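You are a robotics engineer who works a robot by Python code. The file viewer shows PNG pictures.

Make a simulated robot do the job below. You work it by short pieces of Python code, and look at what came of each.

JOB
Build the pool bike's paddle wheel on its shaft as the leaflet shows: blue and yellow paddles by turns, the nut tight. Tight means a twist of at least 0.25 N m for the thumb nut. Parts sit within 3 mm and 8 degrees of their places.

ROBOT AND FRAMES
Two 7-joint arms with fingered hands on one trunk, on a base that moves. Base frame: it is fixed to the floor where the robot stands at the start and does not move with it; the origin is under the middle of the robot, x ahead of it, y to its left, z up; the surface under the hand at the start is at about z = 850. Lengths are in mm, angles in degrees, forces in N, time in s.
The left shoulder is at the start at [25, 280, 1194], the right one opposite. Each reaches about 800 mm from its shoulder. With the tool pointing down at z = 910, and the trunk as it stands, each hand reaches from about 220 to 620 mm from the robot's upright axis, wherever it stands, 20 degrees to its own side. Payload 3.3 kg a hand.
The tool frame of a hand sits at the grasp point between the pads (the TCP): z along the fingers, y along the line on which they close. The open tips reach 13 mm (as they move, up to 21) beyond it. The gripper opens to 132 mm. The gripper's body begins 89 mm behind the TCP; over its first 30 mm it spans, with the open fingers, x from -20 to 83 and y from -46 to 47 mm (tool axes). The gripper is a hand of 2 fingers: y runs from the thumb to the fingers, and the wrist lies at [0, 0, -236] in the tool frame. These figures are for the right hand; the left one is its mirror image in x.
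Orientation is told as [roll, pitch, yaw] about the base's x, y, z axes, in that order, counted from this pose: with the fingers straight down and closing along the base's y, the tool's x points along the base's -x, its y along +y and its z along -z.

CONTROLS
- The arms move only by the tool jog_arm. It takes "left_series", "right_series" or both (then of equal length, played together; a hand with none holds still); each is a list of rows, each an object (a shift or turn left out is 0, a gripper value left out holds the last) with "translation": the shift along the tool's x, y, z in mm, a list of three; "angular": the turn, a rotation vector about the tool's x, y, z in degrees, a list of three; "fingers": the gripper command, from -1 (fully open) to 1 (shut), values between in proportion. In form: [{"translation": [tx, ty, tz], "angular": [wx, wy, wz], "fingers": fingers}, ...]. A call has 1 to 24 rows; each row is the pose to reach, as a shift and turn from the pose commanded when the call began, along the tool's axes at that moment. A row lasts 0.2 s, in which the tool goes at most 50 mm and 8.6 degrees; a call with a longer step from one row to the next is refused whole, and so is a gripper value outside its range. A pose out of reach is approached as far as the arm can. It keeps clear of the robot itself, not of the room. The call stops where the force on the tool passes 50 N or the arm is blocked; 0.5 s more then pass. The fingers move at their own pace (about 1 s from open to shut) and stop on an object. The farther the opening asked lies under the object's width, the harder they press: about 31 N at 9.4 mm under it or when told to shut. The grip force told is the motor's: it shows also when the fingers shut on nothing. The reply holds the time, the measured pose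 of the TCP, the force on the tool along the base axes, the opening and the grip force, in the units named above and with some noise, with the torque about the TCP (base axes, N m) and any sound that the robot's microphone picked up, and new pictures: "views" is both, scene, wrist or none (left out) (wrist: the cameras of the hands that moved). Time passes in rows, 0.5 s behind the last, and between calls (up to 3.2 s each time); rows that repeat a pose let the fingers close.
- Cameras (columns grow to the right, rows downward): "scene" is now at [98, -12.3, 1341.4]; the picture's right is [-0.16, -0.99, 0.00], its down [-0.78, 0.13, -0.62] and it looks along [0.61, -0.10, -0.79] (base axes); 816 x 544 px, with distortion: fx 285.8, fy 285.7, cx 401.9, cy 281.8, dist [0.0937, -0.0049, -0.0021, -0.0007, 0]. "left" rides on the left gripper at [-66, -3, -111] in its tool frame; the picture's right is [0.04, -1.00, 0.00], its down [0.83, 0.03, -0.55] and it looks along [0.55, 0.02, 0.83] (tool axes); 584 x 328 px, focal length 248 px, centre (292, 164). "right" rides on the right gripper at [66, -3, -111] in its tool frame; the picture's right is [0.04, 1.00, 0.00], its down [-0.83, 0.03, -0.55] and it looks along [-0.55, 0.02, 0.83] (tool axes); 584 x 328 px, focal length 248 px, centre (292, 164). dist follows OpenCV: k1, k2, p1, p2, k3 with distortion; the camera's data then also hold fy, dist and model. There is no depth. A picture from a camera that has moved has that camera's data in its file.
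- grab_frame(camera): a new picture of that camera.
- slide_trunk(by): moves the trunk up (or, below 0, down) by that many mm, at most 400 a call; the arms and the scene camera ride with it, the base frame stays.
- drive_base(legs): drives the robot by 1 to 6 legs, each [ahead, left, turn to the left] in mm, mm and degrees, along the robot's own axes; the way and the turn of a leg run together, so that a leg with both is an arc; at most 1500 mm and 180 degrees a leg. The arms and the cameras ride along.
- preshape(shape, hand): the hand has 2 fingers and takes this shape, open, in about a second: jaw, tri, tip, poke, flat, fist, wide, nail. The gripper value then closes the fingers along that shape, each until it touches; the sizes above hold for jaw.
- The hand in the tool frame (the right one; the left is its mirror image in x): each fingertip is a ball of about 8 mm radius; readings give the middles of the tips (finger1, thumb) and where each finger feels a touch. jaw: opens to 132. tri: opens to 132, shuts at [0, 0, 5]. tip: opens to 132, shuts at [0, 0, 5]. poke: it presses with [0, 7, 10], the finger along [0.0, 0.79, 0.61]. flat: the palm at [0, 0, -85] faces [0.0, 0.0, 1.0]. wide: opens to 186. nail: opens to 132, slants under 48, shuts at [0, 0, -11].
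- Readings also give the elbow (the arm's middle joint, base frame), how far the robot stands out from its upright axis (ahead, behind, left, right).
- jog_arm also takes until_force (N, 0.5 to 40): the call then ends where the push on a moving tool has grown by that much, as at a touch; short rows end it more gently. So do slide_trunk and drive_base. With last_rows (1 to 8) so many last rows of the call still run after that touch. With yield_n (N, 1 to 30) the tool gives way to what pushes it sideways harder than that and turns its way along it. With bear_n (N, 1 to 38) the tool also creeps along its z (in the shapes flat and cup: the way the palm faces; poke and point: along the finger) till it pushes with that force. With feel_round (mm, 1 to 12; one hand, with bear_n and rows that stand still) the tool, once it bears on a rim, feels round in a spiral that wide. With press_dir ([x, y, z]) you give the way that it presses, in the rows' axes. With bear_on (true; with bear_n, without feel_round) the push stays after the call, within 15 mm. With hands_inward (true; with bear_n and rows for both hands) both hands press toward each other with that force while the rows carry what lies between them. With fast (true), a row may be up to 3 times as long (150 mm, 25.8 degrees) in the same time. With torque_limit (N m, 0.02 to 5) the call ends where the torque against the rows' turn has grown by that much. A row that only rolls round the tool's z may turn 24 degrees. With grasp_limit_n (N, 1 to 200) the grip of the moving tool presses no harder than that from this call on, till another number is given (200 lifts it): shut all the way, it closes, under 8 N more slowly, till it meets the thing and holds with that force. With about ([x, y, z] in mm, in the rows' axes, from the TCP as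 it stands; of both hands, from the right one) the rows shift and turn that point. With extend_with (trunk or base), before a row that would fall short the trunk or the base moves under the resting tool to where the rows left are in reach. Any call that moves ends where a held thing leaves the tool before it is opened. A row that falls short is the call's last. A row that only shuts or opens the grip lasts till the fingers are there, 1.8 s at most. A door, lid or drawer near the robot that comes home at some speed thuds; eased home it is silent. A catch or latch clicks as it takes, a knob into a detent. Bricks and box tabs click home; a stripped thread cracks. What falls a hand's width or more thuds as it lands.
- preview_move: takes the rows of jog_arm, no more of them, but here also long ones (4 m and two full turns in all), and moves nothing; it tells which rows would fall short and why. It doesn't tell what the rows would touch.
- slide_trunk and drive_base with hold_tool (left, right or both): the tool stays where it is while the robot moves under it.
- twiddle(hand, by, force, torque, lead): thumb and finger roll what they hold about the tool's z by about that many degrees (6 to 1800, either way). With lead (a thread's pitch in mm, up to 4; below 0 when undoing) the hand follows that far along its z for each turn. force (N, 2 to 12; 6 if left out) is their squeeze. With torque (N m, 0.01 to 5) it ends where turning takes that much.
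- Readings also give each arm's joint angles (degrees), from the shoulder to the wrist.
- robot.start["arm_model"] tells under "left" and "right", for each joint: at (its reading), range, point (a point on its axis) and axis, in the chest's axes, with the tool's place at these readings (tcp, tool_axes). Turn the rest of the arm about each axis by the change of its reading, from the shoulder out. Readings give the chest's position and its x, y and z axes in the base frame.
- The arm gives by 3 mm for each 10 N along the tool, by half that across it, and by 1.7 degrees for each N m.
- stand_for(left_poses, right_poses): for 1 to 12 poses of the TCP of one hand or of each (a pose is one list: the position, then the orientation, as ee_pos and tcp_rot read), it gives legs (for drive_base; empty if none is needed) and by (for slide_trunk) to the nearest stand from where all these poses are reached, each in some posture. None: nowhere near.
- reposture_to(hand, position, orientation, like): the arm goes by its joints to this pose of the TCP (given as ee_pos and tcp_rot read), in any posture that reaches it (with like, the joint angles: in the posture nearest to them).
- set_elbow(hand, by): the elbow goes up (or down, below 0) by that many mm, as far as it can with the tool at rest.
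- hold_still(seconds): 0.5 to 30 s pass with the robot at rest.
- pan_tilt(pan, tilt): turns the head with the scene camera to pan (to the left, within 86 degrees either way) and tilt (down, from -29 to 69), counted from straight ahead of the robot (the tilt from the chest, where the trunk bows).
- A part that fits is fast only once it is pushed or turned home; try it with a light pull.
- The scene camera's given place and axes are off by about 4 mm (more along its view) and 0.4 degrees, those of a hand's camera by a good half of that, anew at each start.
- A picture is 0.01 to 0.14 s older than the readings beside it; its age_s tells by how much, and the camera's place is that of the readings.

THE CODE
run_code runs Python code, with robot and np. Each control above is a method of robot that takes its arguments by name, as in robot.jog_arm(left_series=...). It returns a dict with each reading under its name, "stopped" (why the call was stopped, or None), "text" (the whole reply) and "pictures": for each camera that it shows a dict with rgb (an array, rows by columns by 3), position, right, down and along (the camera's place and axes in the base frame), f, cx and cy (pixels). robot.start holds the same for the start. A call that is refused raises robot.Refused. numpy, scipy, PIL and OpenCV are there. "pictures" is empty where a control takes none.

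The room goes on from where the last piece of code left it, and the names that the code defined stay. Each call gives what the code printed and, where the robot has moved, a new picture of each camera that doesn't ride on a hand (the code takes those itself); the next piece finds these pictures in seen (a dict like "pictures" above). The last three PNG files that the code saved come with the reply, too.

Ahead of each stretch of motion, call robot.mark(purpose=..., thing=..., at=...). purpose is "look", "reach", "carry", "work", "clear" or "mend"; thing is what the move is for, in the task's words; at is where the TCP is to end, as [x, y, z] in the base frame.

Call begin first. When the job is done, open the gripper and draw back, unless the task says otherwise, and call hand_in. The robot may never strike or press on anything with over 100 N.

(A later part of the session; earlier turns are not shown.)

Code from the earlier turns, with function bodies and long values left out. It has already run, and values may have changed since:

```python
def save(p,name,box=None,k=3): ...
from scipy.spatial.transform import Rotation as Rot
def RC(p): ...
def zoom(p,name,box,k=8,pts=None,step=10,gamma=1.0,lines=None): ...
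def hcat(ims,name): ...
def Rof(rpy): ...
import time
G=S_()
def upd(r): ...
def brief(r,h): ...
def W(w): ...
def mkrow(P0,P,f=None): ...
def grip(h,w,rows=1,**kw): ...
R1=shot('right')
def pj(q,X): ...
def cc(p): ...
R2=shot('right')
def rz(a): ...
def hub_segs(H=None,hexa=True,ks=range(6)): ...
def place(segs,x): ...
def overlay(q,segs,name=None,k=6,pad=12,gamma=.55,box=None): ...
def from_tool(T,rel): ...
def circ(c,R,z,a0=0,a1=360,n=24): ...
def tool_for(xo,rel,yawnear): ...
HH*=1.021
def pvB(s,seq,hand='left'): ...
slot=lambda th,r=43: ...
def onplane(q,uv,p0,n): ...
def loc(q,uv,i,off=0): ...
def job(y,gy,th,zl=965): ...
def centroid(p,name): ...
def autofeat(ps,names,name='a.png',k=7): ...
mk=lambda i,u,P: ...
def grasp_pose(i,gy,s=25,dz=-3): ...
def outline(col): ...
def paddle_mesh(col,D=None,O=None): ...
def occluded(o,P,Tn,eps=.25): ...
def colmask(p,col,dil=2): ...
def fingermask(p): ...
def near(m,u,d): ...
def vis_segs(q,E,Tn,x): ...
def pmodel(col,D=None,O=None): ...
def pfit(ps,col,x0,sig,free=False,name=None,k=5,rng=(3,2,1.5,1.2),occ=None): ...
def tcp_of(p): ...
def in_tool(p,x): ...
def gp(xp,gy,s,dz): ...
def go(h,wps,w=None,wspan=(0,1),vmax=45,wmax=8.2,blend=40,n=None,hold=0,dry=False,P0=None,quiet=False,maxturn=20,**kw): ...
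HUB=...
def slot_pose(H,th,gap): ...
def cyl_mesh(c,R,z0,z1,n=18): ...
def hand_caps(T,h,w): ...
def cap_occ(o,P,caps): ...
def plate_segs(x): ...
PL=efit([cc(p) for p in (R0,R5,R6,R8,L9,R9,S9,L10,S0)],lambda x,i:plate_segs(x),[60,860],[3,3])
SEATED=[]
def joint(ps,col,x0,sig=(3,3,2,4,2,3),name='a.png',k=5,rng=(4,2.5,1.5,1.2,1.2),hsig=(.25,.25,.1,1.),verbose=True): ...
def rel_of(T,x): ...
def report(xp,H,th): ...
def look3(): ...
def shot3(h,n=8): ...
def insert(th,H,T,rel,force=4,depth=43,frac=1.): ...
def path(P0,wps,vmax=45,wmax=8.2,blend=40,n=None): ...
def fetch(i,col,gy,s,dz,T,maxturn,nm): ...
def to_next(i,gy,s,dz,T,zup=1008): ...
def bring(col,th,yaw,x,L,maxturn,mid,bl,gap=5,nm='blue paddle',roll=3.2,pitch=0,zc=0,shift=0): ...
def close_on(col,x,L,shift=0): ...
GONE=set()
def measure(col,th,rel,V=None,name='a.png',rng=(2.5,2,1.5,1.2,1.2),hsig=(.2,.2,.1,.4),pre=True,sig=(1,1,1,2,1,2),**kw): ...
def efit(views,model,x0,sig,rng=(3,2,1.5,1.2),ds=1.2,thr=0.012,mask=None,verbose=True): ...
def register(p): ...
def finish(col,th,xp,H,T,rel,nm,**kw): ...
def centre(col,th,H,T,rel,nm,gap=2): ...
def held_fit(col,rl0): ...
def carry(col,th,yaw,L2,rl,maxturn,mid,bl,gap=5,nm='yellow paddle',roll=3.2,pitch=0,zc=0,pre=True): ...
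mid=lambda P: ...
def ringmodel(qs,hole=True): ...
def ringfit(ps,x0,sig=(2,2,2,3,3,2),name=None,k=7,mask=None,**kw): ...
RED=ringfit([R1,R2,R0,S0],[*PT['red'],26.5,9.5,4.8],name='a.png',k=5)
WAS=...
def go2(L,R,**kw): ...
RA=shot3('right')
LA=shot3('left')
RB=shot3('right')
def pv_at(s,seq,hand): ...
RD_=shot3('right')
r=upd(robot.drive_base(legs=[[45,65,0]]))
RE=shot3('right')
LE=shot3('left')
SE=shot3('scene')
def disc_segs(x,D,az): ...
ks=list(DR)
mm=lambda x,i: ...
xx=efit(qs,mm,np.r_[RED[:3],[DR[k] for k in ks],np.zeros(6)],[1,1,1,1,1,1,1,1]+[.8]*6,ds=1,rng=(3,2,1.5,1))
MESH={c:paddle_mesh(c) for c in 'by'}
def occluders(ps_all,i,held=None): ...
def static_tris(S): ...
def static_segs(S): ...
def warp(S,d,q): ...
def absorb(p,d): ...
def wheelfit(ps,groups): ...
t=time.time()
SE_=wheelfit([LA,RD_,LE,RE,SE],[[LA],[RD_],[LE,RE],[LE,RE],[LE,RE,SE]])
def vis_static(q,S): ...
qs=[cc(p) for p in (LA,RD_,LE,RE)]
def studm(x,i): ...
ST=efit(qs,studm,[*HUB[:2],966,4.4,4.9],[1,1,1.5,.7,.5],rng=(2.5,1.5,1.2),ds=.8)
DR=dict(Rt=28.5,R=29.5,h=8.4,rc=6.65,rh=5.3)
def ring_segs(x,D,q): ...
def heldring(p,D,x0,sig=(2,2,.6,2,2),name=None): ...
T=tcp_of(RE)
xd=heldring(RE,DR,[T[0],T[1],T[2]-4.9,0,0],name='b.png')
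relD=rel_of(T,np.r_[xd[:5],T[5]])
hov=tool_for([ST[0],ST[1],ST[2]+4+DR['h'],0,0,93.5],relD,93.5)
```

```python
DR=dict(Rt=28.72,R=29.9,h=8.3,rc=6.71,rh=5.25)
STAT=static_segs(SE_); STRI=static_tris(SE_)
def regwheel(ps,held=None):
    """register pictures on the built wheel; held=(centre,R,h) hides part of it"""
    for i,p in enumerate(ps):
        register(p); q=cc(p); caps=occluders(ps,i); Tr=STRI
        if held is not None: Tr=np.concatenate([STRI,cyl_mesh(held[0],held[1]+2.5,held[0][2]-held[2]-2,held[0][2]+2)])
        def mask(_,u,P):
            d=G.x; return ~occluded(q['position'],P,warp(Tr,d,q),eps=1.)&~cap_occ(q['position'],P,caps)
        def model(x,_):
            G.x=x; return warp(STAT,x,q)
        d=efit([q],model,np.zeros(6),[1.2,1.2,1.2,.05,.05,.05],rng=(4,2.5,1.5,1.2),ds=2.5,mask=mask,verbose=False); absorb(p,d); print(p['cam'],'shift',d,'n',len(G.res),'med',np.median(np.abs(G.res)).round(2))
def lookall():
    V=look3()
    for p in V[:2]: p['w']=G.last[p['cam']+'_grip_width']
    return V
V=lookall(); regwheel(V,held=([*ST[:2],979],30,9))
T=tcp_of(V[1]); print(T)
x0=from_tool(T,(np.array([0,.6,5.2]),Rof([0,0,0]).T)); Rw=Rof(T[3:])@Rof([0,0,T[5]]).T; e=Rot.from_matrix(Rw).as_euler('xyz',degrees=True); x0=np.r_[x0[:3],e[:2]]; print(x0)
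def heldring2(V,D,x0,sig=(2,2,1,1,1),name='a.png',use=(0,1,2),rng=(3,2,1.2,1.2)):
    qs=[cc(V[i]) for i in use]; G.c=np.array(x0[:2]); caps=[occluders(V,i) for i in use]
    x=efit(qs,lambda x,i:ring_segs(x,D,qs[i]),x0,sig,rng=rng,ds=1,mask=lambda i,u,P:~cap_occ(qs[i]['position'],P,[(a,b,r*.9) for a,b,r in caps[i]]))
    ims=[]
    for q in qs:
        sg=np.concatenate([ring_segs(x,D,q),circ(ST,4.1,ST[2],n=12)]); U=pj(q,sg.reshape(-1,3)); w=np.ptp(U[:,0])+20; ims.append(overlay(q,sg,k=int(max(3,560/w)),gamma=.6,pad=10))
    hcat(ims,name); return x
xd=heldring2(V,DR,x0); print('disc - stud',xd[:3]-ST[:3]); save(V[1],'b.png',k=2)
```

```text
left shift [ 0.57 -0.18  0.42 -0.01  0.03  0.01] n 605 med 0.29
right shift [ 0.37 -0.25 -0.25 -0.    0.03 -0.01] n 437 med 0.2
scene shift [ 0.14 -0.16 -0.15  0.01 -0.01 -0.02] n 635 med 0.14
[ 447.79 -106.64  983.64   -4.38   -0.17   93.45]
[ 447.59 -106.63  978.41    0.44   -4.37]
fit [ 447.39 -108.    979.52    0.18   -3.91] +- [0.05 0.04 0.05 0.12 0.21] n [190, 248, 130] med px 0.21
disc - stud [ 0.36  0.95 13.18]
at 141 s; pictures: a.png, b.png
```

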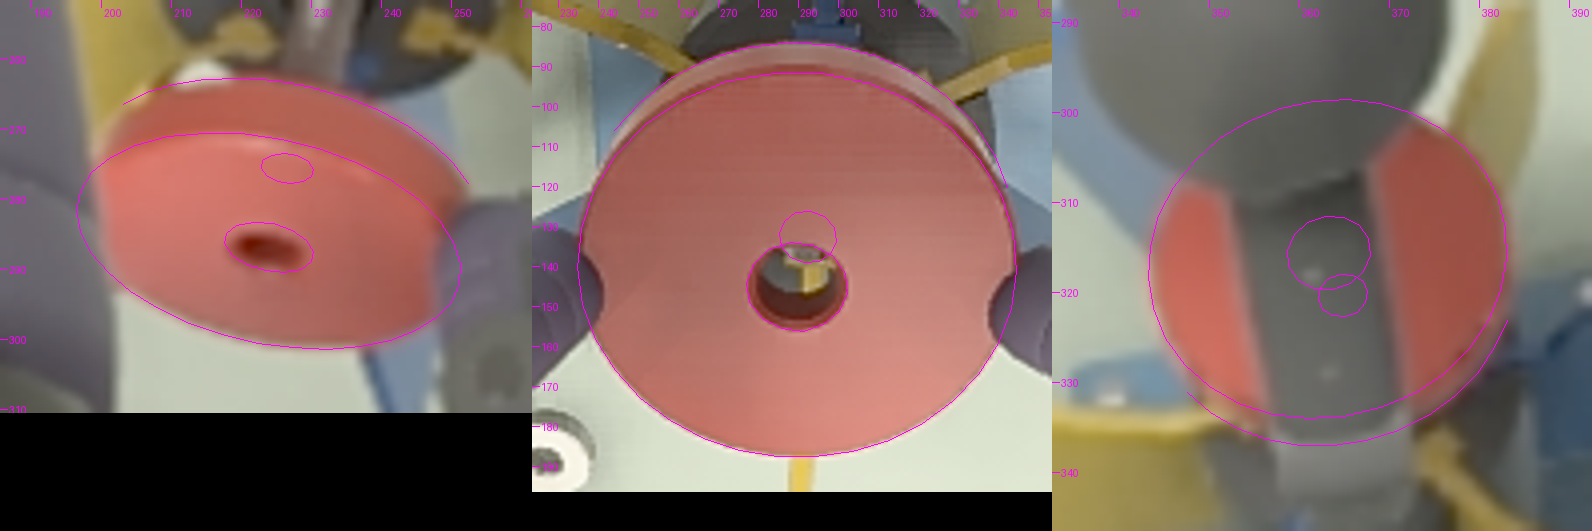

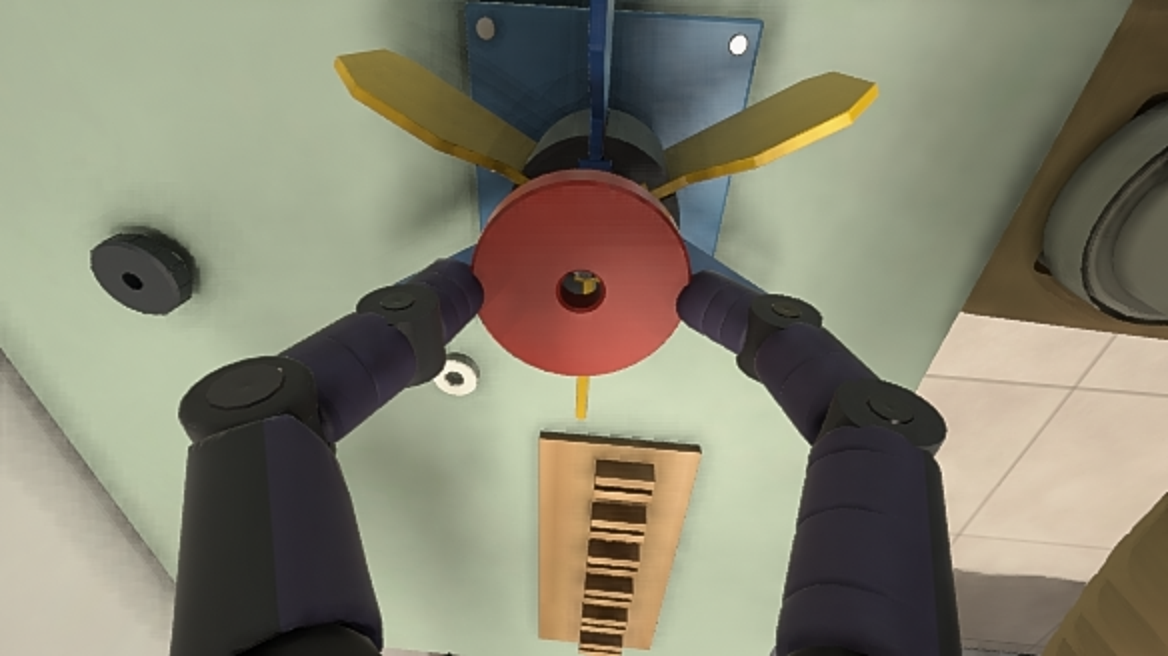

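```python
def ringrel(T,x):
    Rt=Rof(T[3:]); Rw=Rot.from_euler('xyz',[x[3],x[4],0],degrees=True).as_matrix()@rz(T[5]); return Rt.T@(x[:3]-T[:3]),Rt.T@Rw
def ring_from(T,rel):
    Rt=Rof(T[3:]); n=Rt@rel[1]@[0,0,1]; return np.r_[T[:3]+Rt@rel[0],-np.degrees(np.arcsin(n[1])),np.degrees(np.arcsin(n[0]))]
relD=ringrel(T,xd); tgt=tool_for([ST[0],ST[1],ST[2]+DR['h']+2,0,0,93.5],relD,93.5); print(relD[0],tgt)
robot.mark(purpose='carry',thing='red disc',at=list(tgt[:3]))
go('right',[tgt],P0=T,vmax=4,wmax=3,hold=1)
V=lookall(); regwheel(V,held=([*ST[:2],977],30,9)); T=tcp_of(V[1])
xd=heldring2(V,DR,ring_from(T,relD)); print('disc - stud',xd[:3]-ST[:3]); relD=ringrel(T,xd); print(relD[0])
```

```text
[1.35 0.79 4.07] [ 447.71 -107.58  980.72   -0.47   -0.23   93.48]
right t 141.8 pos [447.2, -108.9, 981.9] rot [-0.5, -0.4, 93.4] F [0.2, -0.2, 0.6] T [0.03, -0.01, 0.02] w 49.8 gf 13.4 stopped None
   | right joints allow a turn about the tool's z of: [160.0, -80.0]
left shift [ 0.56 -0.37  0.37  0.02  0.04 -0.01] n 585 med 0.27
right shift [ 0.8  -0.31 -0.2   0.02  0.11 -0.03] n 408 med 0.2
scene shift [ 0.23 -0.08 -0.15  0.02 -0.   -0.03] n 697 med 0.11
fit [ 447.49 -109.11  977.56    0.1    -0.32] +- [0.05 0.04 0.05 0.13 0.22] n [183, 226, 136] med px 0.2
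disc - stud [ 0.46 -0.16 11.22]
[1.38 0.87 4.03]
at 142 s; pictures: scene, a.png
```

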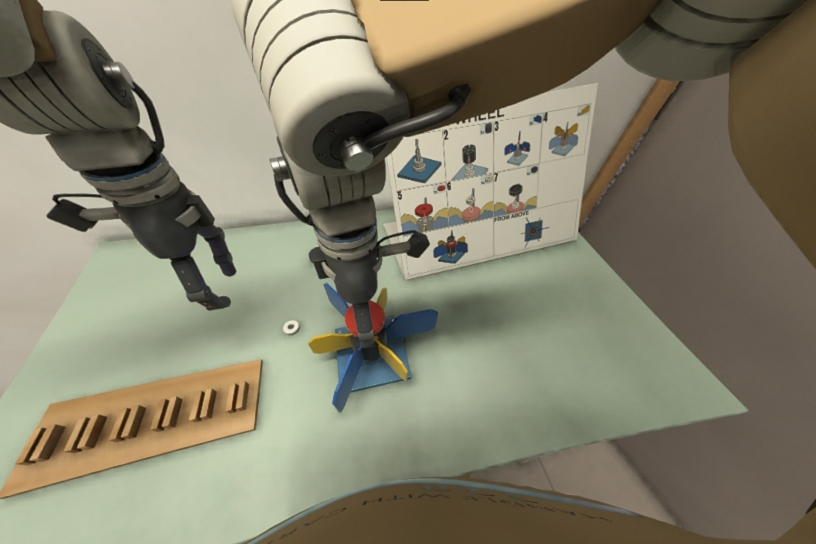

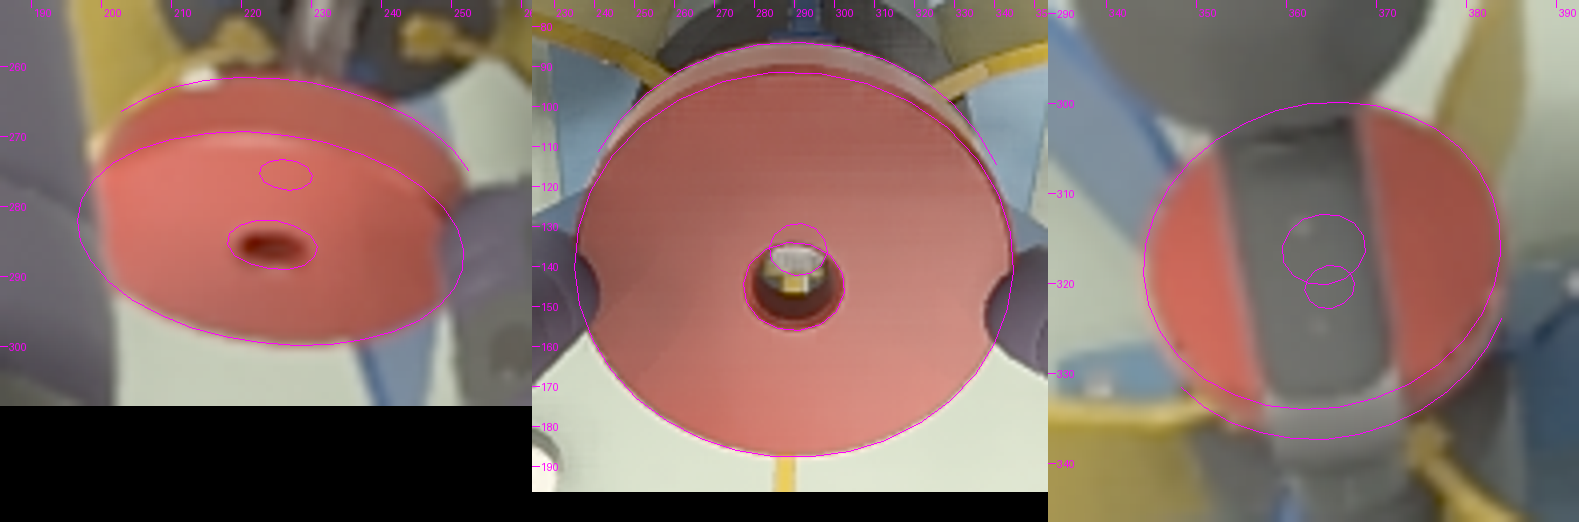

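```python
def lower(h,T,dx,depths,force=3):
    rows=[mkrow(T,T+[dx[0],dx[1],-d,0,0,0]) for d in depths]
    r=upd(robot.jog_arm(**{h+'_series':rows},until_force=force)); brief(r,h); return r
robot.mark(purpose='carry',thing='red disc',at=[T[0],T[1],T[2]-34])
r=lower('right',T,(-.35,.1),[2,4,7,11,16,21,26,30,32.5,34.5,36,37.5])
V=lookall(); regwheel(V,held=([*ST[:2],944],30,9)); T=tcp_of(V[1])
xd=heldring2(V,DR,ring_from(T,relD)); print('disc',xd,'bottom over hub',xd[2]-DR['h']-HUB[2])
```

```text
right t 144.6 pos [447.8, -107.5, 948.8] rot [-0.5, -0.4, 93.4] F [0.1, 0.0, 0.4] T [-0.04, 0.03, 0.02] w 49.7 gf 14.1 stopped stopped in row 11 (right hand): the force on the tool changed by as much as was asked; the commanded pose now lies on the row's line, as far along as the tool got
   | right joints allow a turn about the tool's z of: [160.0, -60.0]
   | stopped in row 11 (right hand): the force on the tool changed by as much as was asked; the commanded pose now lies on the row's line, as far along as the tool got
left shift [ 0.57 -0.07  0.67  0.    0.   -0.02] n 390 med 0.3
right shift [ 0.33 -0.28  0.39 -0.    0.03 -0.05] n 400 med 0.28
scene shift [ 0.09 -0.14 -0.13  0.01 -0.01 -0.02] n 575 med 0.1
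fit [ 446.62 -108.79  944.66   -1.      0.12] +- [0.05 0.04 0.06 0.15 0.22] n [239, 256, 128] med px 0.28
disc [ 446.62 -108.79  944.66   -1.      0.12] bottom over hub 1.0568150123375517
at 145 s; pictures: scene, a.png
```

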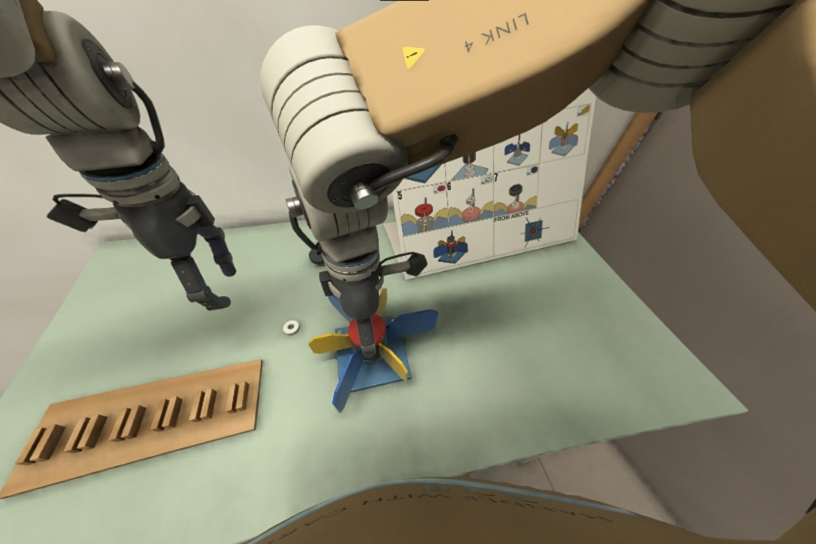

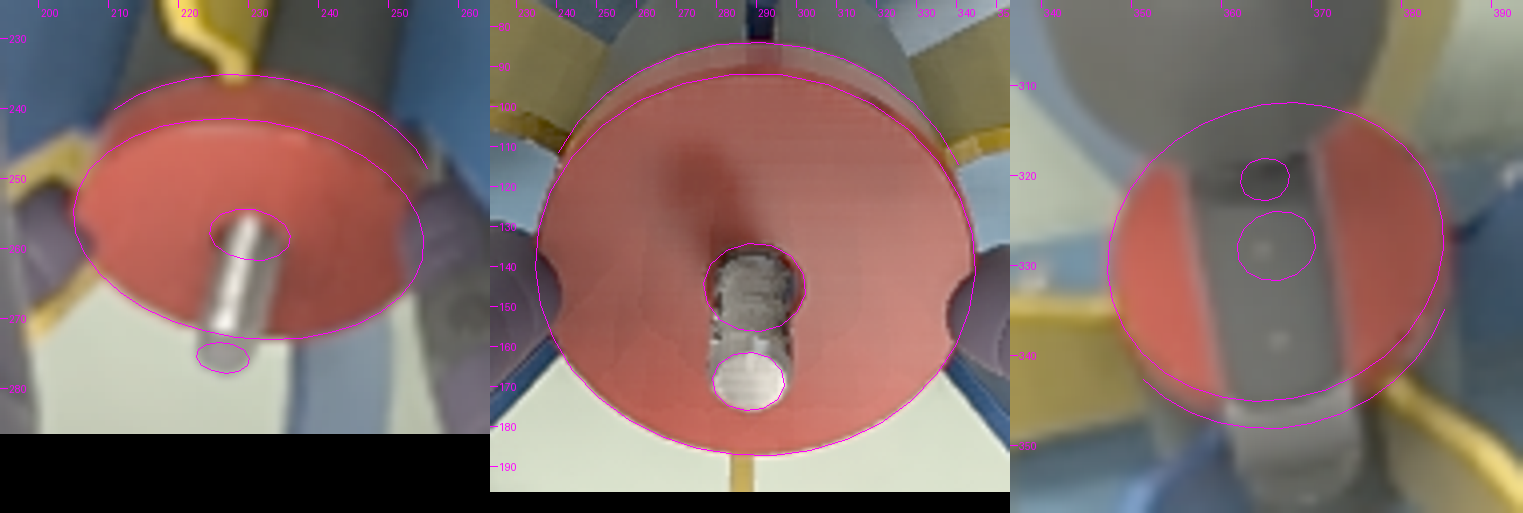

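```python
tgt=[480,-260,1035,0,0,93.5]
robot.mark(purpose='clear',thing='red disc',at=tgt[:3])
grip('right',72)
up=T.copy(); up[2]=1015; up[3:5]=0
assert go('right',[up,tgt],P0=T,blend=[(20,50)],dry=True)
go('right',[up,tgt],P0=T,blend=[(20,50)],w=105,wspan=(.45,1))
robot.mark(purpose='reach',thing='washer',at=[548,-17,1010])
r=upd(robot.drive_base(legs=[[0,0,-13]])); brief(r,'left'); brief(r,'right'); print(r['robot x, y, heading'])
V=lookall(); save(V[0],'b.png',k=2); save(V[1],'c.png',k=2)
```

```text
right t 146.3 pos [446.1, -108.8, 948.2] rot [-0.6, -0.4, 93.4] F [0.0, -0.3, -0.6] T [-0.03, 0.01, 0.0] w 72.6 gf 0.0 stopped None
   | right joints allow a turn about the tool's z of: [160.0, -60.0]
10 rows; every row is in reach
right t 149.1 pos [480.6, -262.9, 1035.1] rot [-0.1, -0.1, 93.4] F [0.0, 0.4, 1.0] T [0.02, -0.01, 0.01] w 103.4 gf 0.0 stopped None
   | right joints allow a turn about the tool's z of: [180.0, -180.0]
left t 150.5 pos [549.2, -20.1, 1008.8] rot [0.3, -0.1, 80.0] F [-0.1, 0.4, -0.3] T [-0.03, -0.04, 0.04] w 37.2 gf 0.0 stopped None
right t 150.5 pos [437.3, -339.2, 1035.2] rot [-0.1, -0.2, 80.1] F [0.6, -0.8, -0.3] T [-0.01, -0.01, 0.03] w 103.4 gf 0.1 stopped None
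[126.1, -110.4, -13.2]
at 150 s; pictures: scene, b.png, c.png
```

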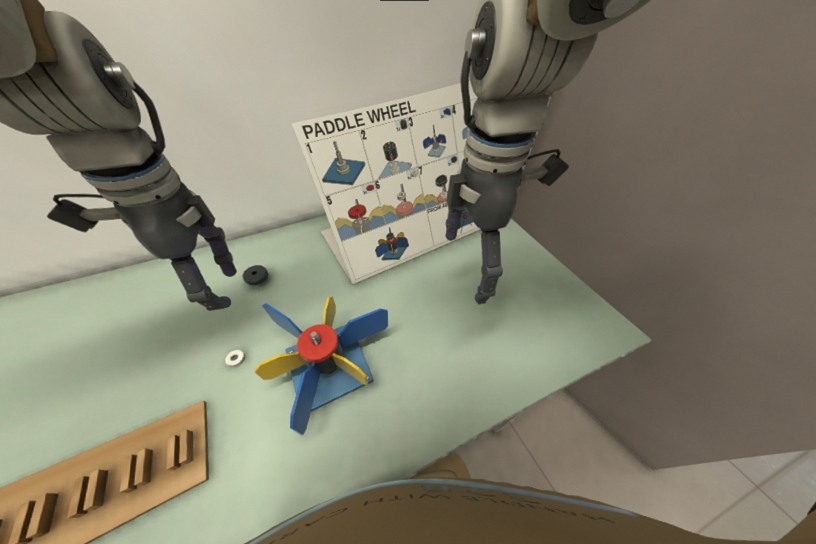

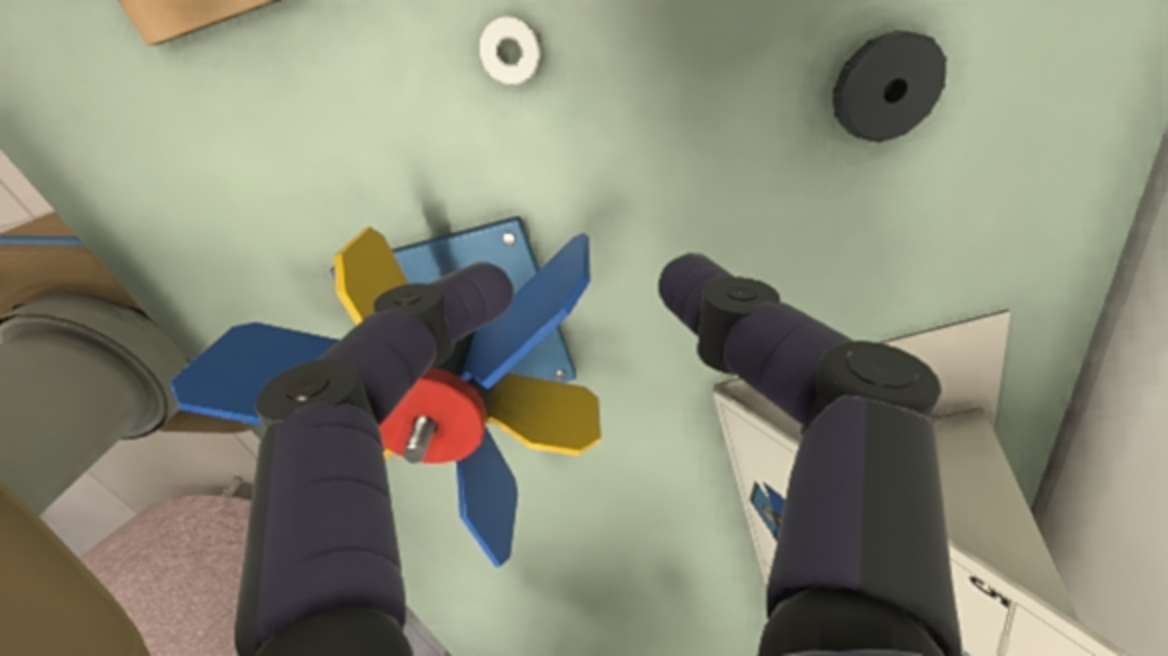

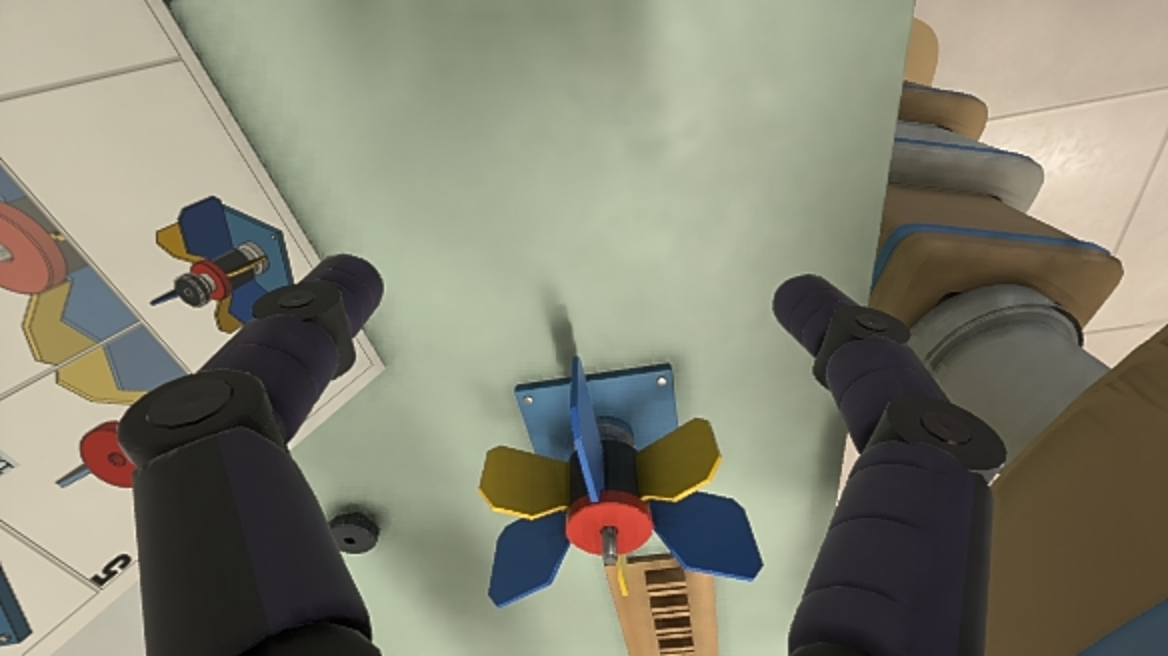

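```python
BASE=np.array([125.,-113.5,-13.2])
DISC=np.array([HUB[0],HUB[1],944.3,0,0])
STRI=np.concatenate([static_tris(SE_),cyl_mesh(HUB,28.5,935,944,18)])
STAT=np.concatenate([circ(DISC,28.9,DISC[2],n=32),plate_segs(PL)]+[place(MESH[c][0],x) for c,x in SE_])
regwheel(V)
xd=heldring2(V,DR,DISC,name='c.png'); DISC=xd
STAT=np.concatenate([circ(DISC,28.8,DISC[2],n=32),plate_segs(PL)]+[place(MESH[c][0],x) for c,x in SE_])
xw=ringfit([V[0],V[2],LE,LA],WAS,sig=(2,2,1,.3,.3,.3),rng=(3,2,1.2))
T=tcp_of(V[0]); g=[xw[0],xw[1],872,0,0,82]
robot.mark(purpose='reach',thing='washer',at=g[:3])
wps=[[g[0],g[1],965,0,0,82],g]
assert go('left',wps,P0=T,blend=[(30,40)],dry=True)
go('left',wps,P0=T,blend=[(30,40)],w=44,hold=1)
LW=shot3('left'); save(LW,'b.png',k=2)
x1=ringfit([LW],xw,sig=(2,2,.8,.1,.3,.3),name='a.png',k=9,rng=(6,4,2.5,1.5,1.2)); T=tcp_of(LW); print(T,Rof(T[3:]).T@(x1[:3]-T[:3]),LW['tips'])
```

```text
left shift [ 0.3  -0.63 -1.99 -0.01  0.05 -0.01] n 561 med 0.2
right shift [ 0.91 -0.78  0.7  -0.01  0.06  0.06] n 763 med 0.19
scene shift [ 0.34 -0.11 -0.19  0.    0.   -0.03] n 893 med 0.12
fit [ 446.83 -109.55  944.6     0.35    0.04] +- [0.06 0.07 0.07 0.18 0.23] n [144, 274, 282] med px 0.21
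fit [521.93  33.24 858.91  13.85   7.97   5.57] +- [0.05 0.05 0.14 0.04 0.24 0.06] n [168, 154, 150, 143] med px 0.2
9 rows; every row is in reach
left t 153.3 pos [523.8, 33.7, 870.5] rot [0.4, 0.1, 82.3] F [-0.4, 0.2, -0.1] T [-0.03, 0.02, 0.0] w 40.8 gf 0.1 stopped None
   | left joints allow a turn about the tool's z of: [170.0, -180.0]
fit [522.82  32.55 858.68  13.83   7.74   5.59] +- [0.08 0.31 0.6  0.07 0.24 0.08] n [160] med px 0.11
[523.8   31.8  870.92   0.24   0.05  82.13] [-0.62  1.02 12.25] [[-0.2, 29.4, 6.6], [0.1, -29.5, 5.1]]
at 153 s; pictures: scene, c.png, b.png, a.png
```

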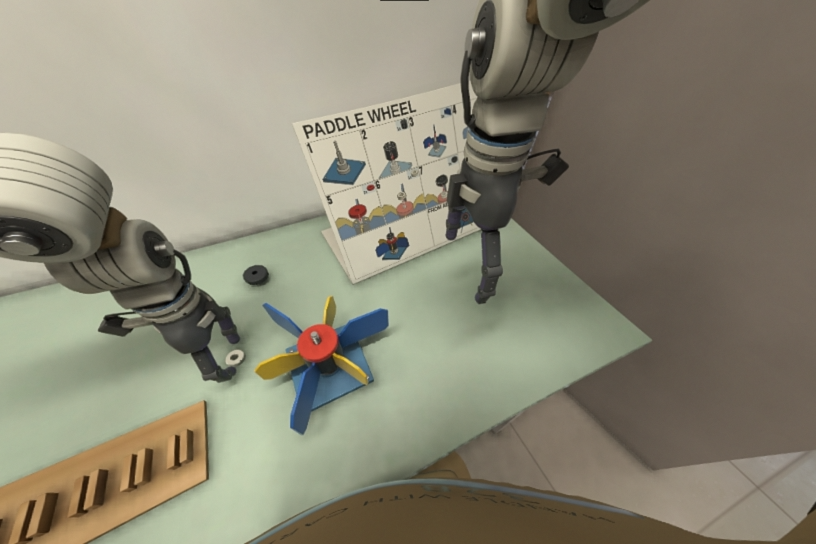

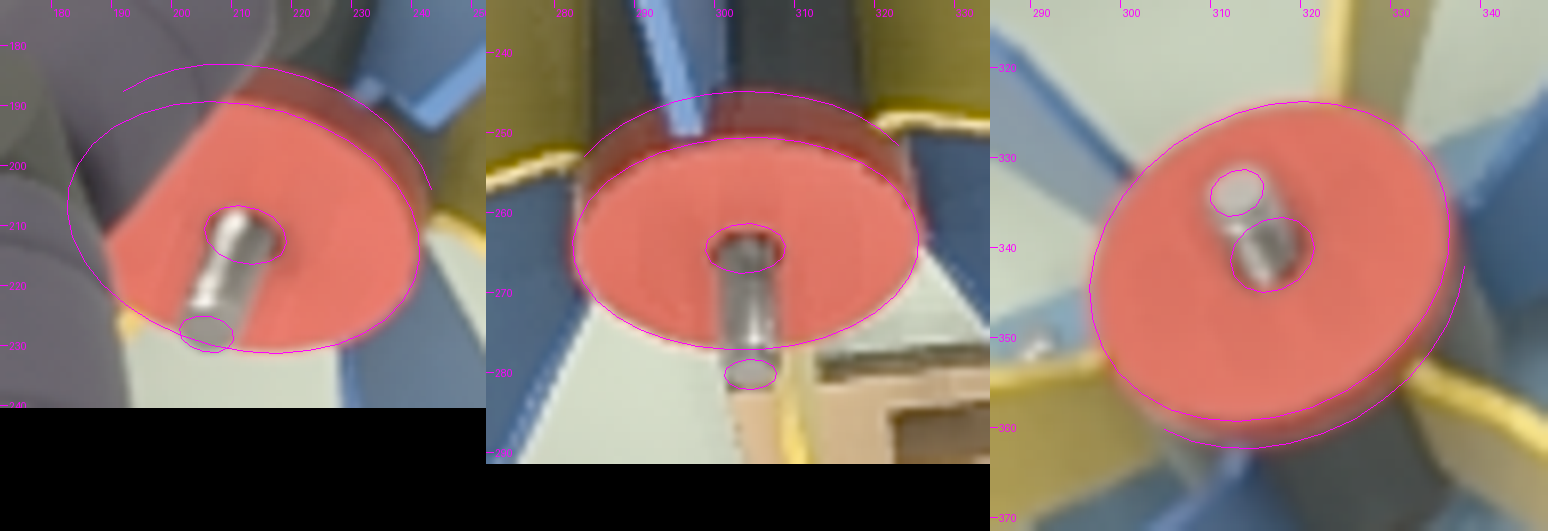

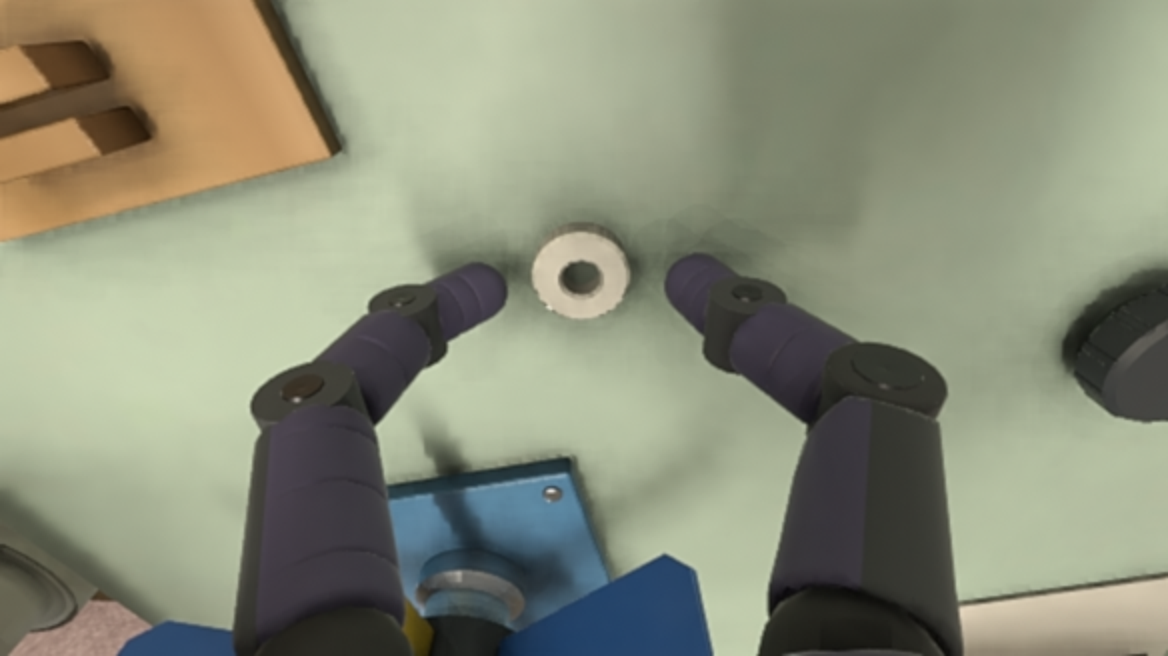

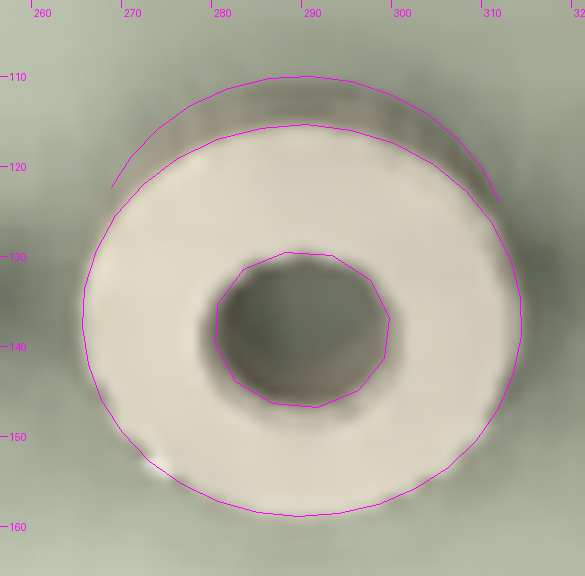

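```python
robot.mark(purpose='reach',thing='washer',at=[522.5,33,864])
r=upd(robot.jog_arm(left_series=[{'translation':[-.3,.8,z]} for z in (2.5,4.5,6,7.5,9,10.5,12)],until_force=2.5)); brief(r,'left'); print(r.get('left_touch'),r['left_fingertips'])
LW2=shot3('left'); T=tcp_of(LW2); x2=ringfit([LW2],x1,sig=(2,2,.8,.1,.3,.3),rng=(4,2.5,1.5,1.2)); print(T,Rof(T[3:]).T@(x2[:3]-T[:3]))
assert r['stopped']
r=grip('left',14,grasp_limit_n=12); print(r.get('left_touch'),r['left_fingertips'])
LW3=shot3('left'); zoom(LW3,'b.png',(200,90,385,200),6,gamma=.7)
```

```text
left t 154.9 pos [523.4, 31.9, 864.1] rot [0.3, 0.0, 82.3] F [0.1, 0.2, 1.1] T [0.03, 0.02, -0.02] w 42.5 gf 0.1 stopped stopped in row 6 (left hand): the force on the tool changed by as much as was asked; the commanded pose now lies on the row's line, as far along as the tool got
   | left joints allow a turn about the tool's z of: [170.0, -180.0]
   | stopped in row 6 (left hand): the force on the tool changed by as much as was asked; the commanded pose now lies on the row's line, as far along as the tool got
[[0.2, 30.1, 14.9], None] [[0.1, 30.6, 4.9], [0.1, -29.5, 5.1]]
fit [523.7   33.8  858.35  13.81   7.56   5.57] +- [0.07 0.31 0.59 0.07 0.22 0.07] n [163] med px 0.11
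[523.29  31.73 864.32   0.15  -0.03  82.11] [-2.1  -0.15  5.97]
left t 156.0 pos [523.1, 32.4, 864.3] rot [0.2, 0.1, 82.0] F [0.2, 1.0, 1.6] T [0.0, 0.02, -0.01] w 24.2 gf 5.3 stopped None
   | left joints allow a turn about the tool's z of: [170.0, -180.0]
[[0.2, 12.7, 6.7], [0.1, -14.6, 7.2]] [[-0.2, 17.6, 2.8], [-0.6, -18.8, 5.2]]
at 156 s; pictures: scene, b.png
```

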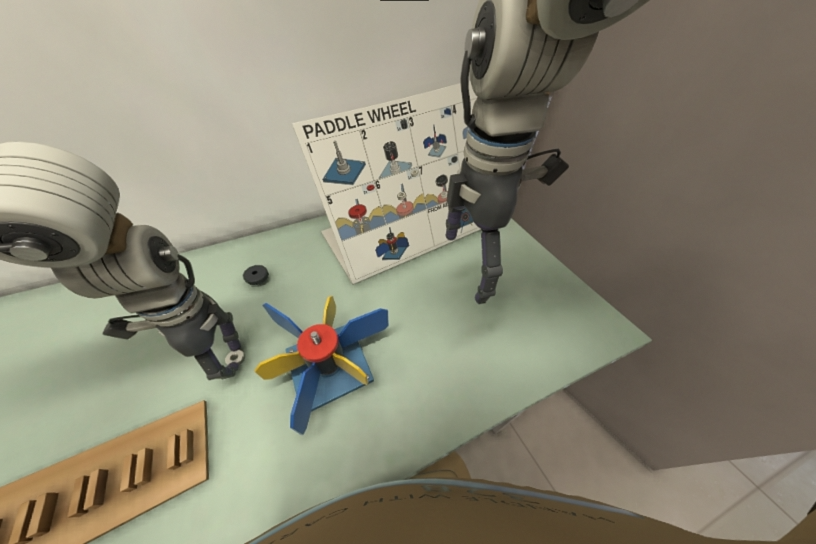

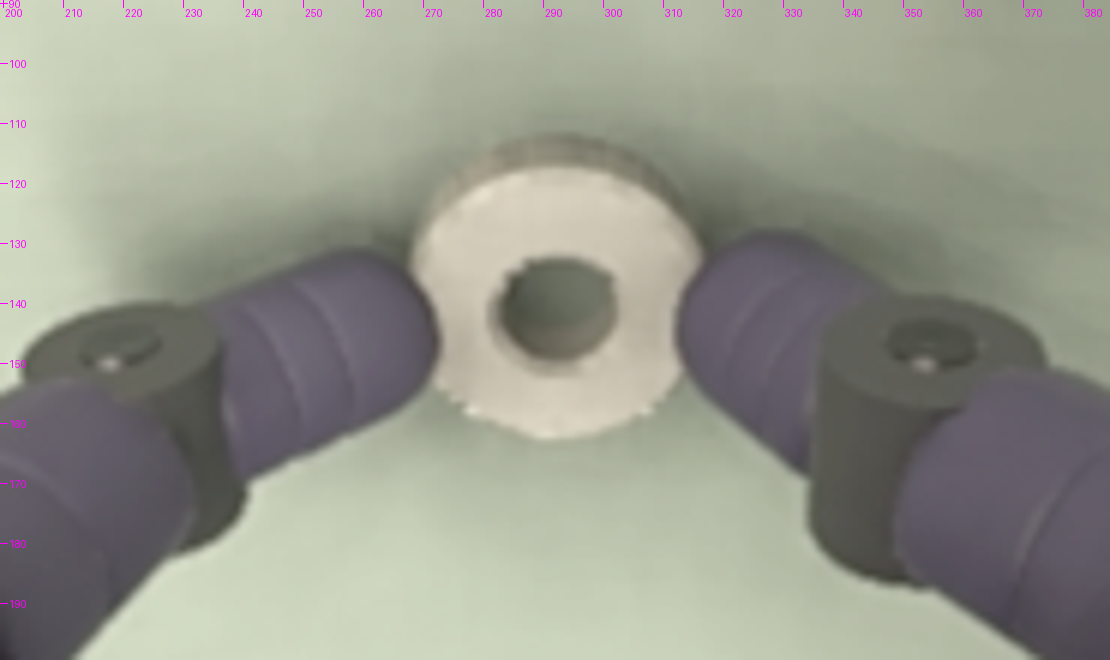

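```python
robot.mark(purpose='carry',thing='washer',at=[523,32,874])
r=upd(robot.jog_arm(left_series=[{'translation':[0,0,-z]} for z in (3,7,10,10)])); brief(r,'left'); print(r.get('left_touch'),r['left_fingertips'])
LW4=shot3('left'); hcat([zoom(p,None,(245,100,340,175),8,gamma=.7) for p in (LW3,LW4)],'b.png')
```

```text
left t 157.0 pos [522.7, 32.2, 876.5] rot [0.2, 0.1, 82.0] F [-0.2, 0.1, 0.7] T [-0.04, 0.02, 0.0] w 23.6 gf 5.3 stopped None
   | left joints allow a turn about the tool's z of: [170.0, -180.0]
[[0.5, 13.1, 6.8], [-0.3, -14.6, 8.5]] [[-0.1, 19.0, 5.4], [0.7, -20.1, 4.6]]
at 157 s; pictures: scene, b.png
```

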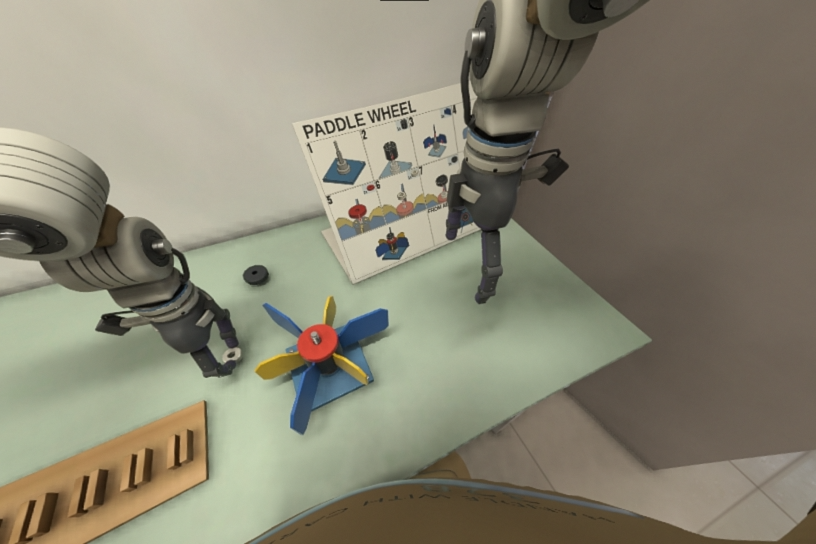

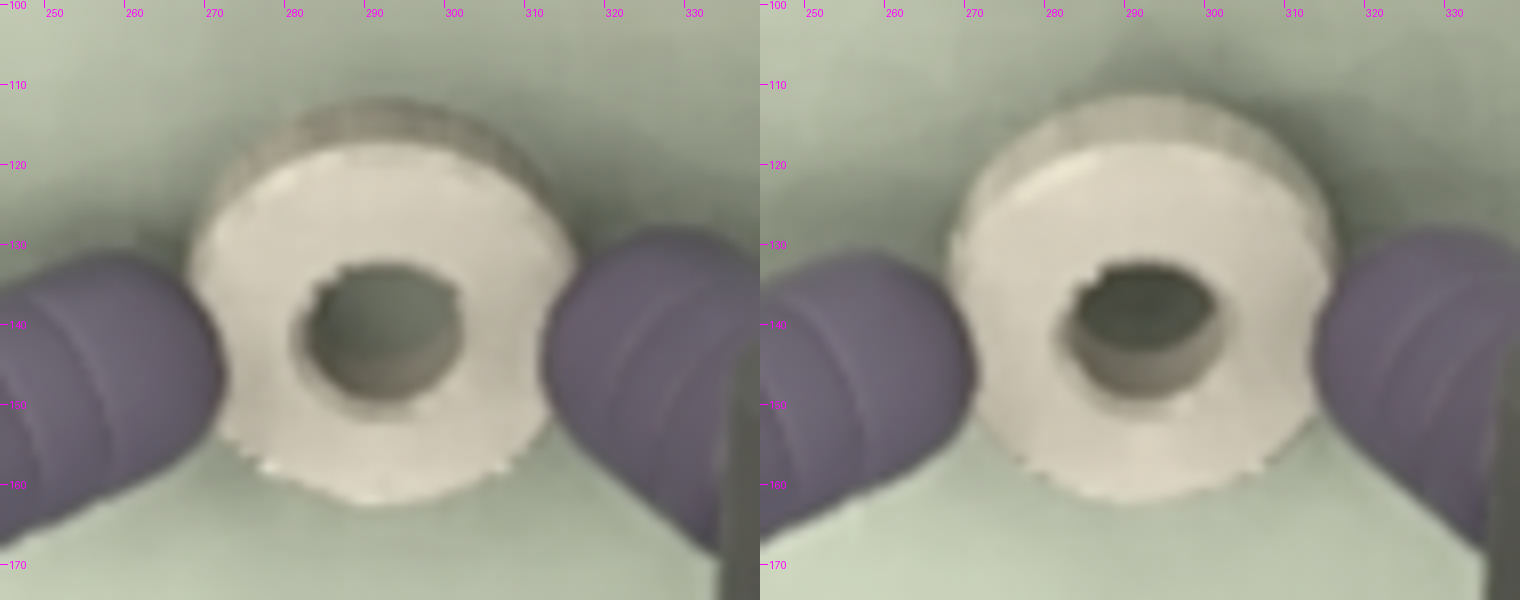

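```python
GONE.add('washer')
DW=dict(Rt=13.8,R=13.9,h=8.2,rc=5.6,rh=5.3)
T=tcp_of(LW4); LW4['w']=24
xw=heldring(LW4,DW,ring_from(T,(np.array([-2.,-.3,6.3]),Rof([0,0,0]).T)),sig=(2,2,.4,2,2),name='c.png')
relW=ringrel(T,xw); print(relW[0],xw)
relW=(relW[0],Rof([0,0,0]).T)
hov=tool_for([ST[0],ST[1],ST[2]+DW['h']+4,0,0,93.5],relW,93.5); print(hov)
wps=[[T[0],T[1],1000,0,0,84],hov+[0,0,18,0,0,0],hov]
assert go('left',wps,P0=T,blend=[(45,45),(35,9)],dry=True)
robot.mark(purpose='carry',thing='washer',at=list(hov[:3]))
go('left',wps,P0=T,blend=[(45,45),(35,9)],vmax=28,hold=2)
V=lookall(); regwheel(V,held=([*ST[:2],979],15,9)); T=tcp_of(V[0])
xw=heldring2(V,DW,ring_from(T,relW),sig=(2,2,1,3,3)); print('washer - stud',xw[:3]-ST[:3]); relW=ringrel(T,xw); print(relW[0],G.last.get('left_touch')); save(V[0],'b.png',k=2)
```

```text
fit [521.35  33.67 869.59   0.35   1.78] +- [0.08 0.15 0.33 0.63 0.99] n [116] med px 0.19
[-2.01 -0.48  6.46] [521.35  33.67 869.59   0.35   1.78   0.  ]
[ 446.67 -110.99  985.01    0.      0.     93.5 ]
12 rows; every row is in reach
left t 158.5 pos [522.9, 31.4, 955.5] rot [-0.2, -0.1, 83.2] F [0.0, 0.4, 0.2] T [0.01, -0.02, -0.01] w 12.5 gf 12.4 stopped stopped in row 6 (left hand): the held thing left the tool; the commanded pose is now the measured one
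   | left joints allow a turn about the tool's z of: [170.0, -170.0]
   | stopped in row 6 (left hand): the held thing left the tool; the commanded pose is now the measured one
left shift [ 0.61 -0.26 -0.42  0.01 -0.01 -0.03] n 347 med 0.29
right shift [ 0.74 -0.85  0.49  0.01  0.01  0.04] n 705 med 0.19
scene shift [-1.97 -0.   -1.7  -0.    0.03 -0.03] n 877 med 0.12
fit [521.52  31.71 949.48  -1.26   1.16] +- [0.19 0.26 0.3  1.79 1.73] n [14, 29, 14] med px 0.24
washer - stud [ 74.49 140.66 -16.86]
[-1.17 -0.1   5.86] [[0.5, 13.1, 6.8], [-0.3, -14.6, 8.5]]
at 158 s; pictures: scene, c.png, a.png, b.png
```

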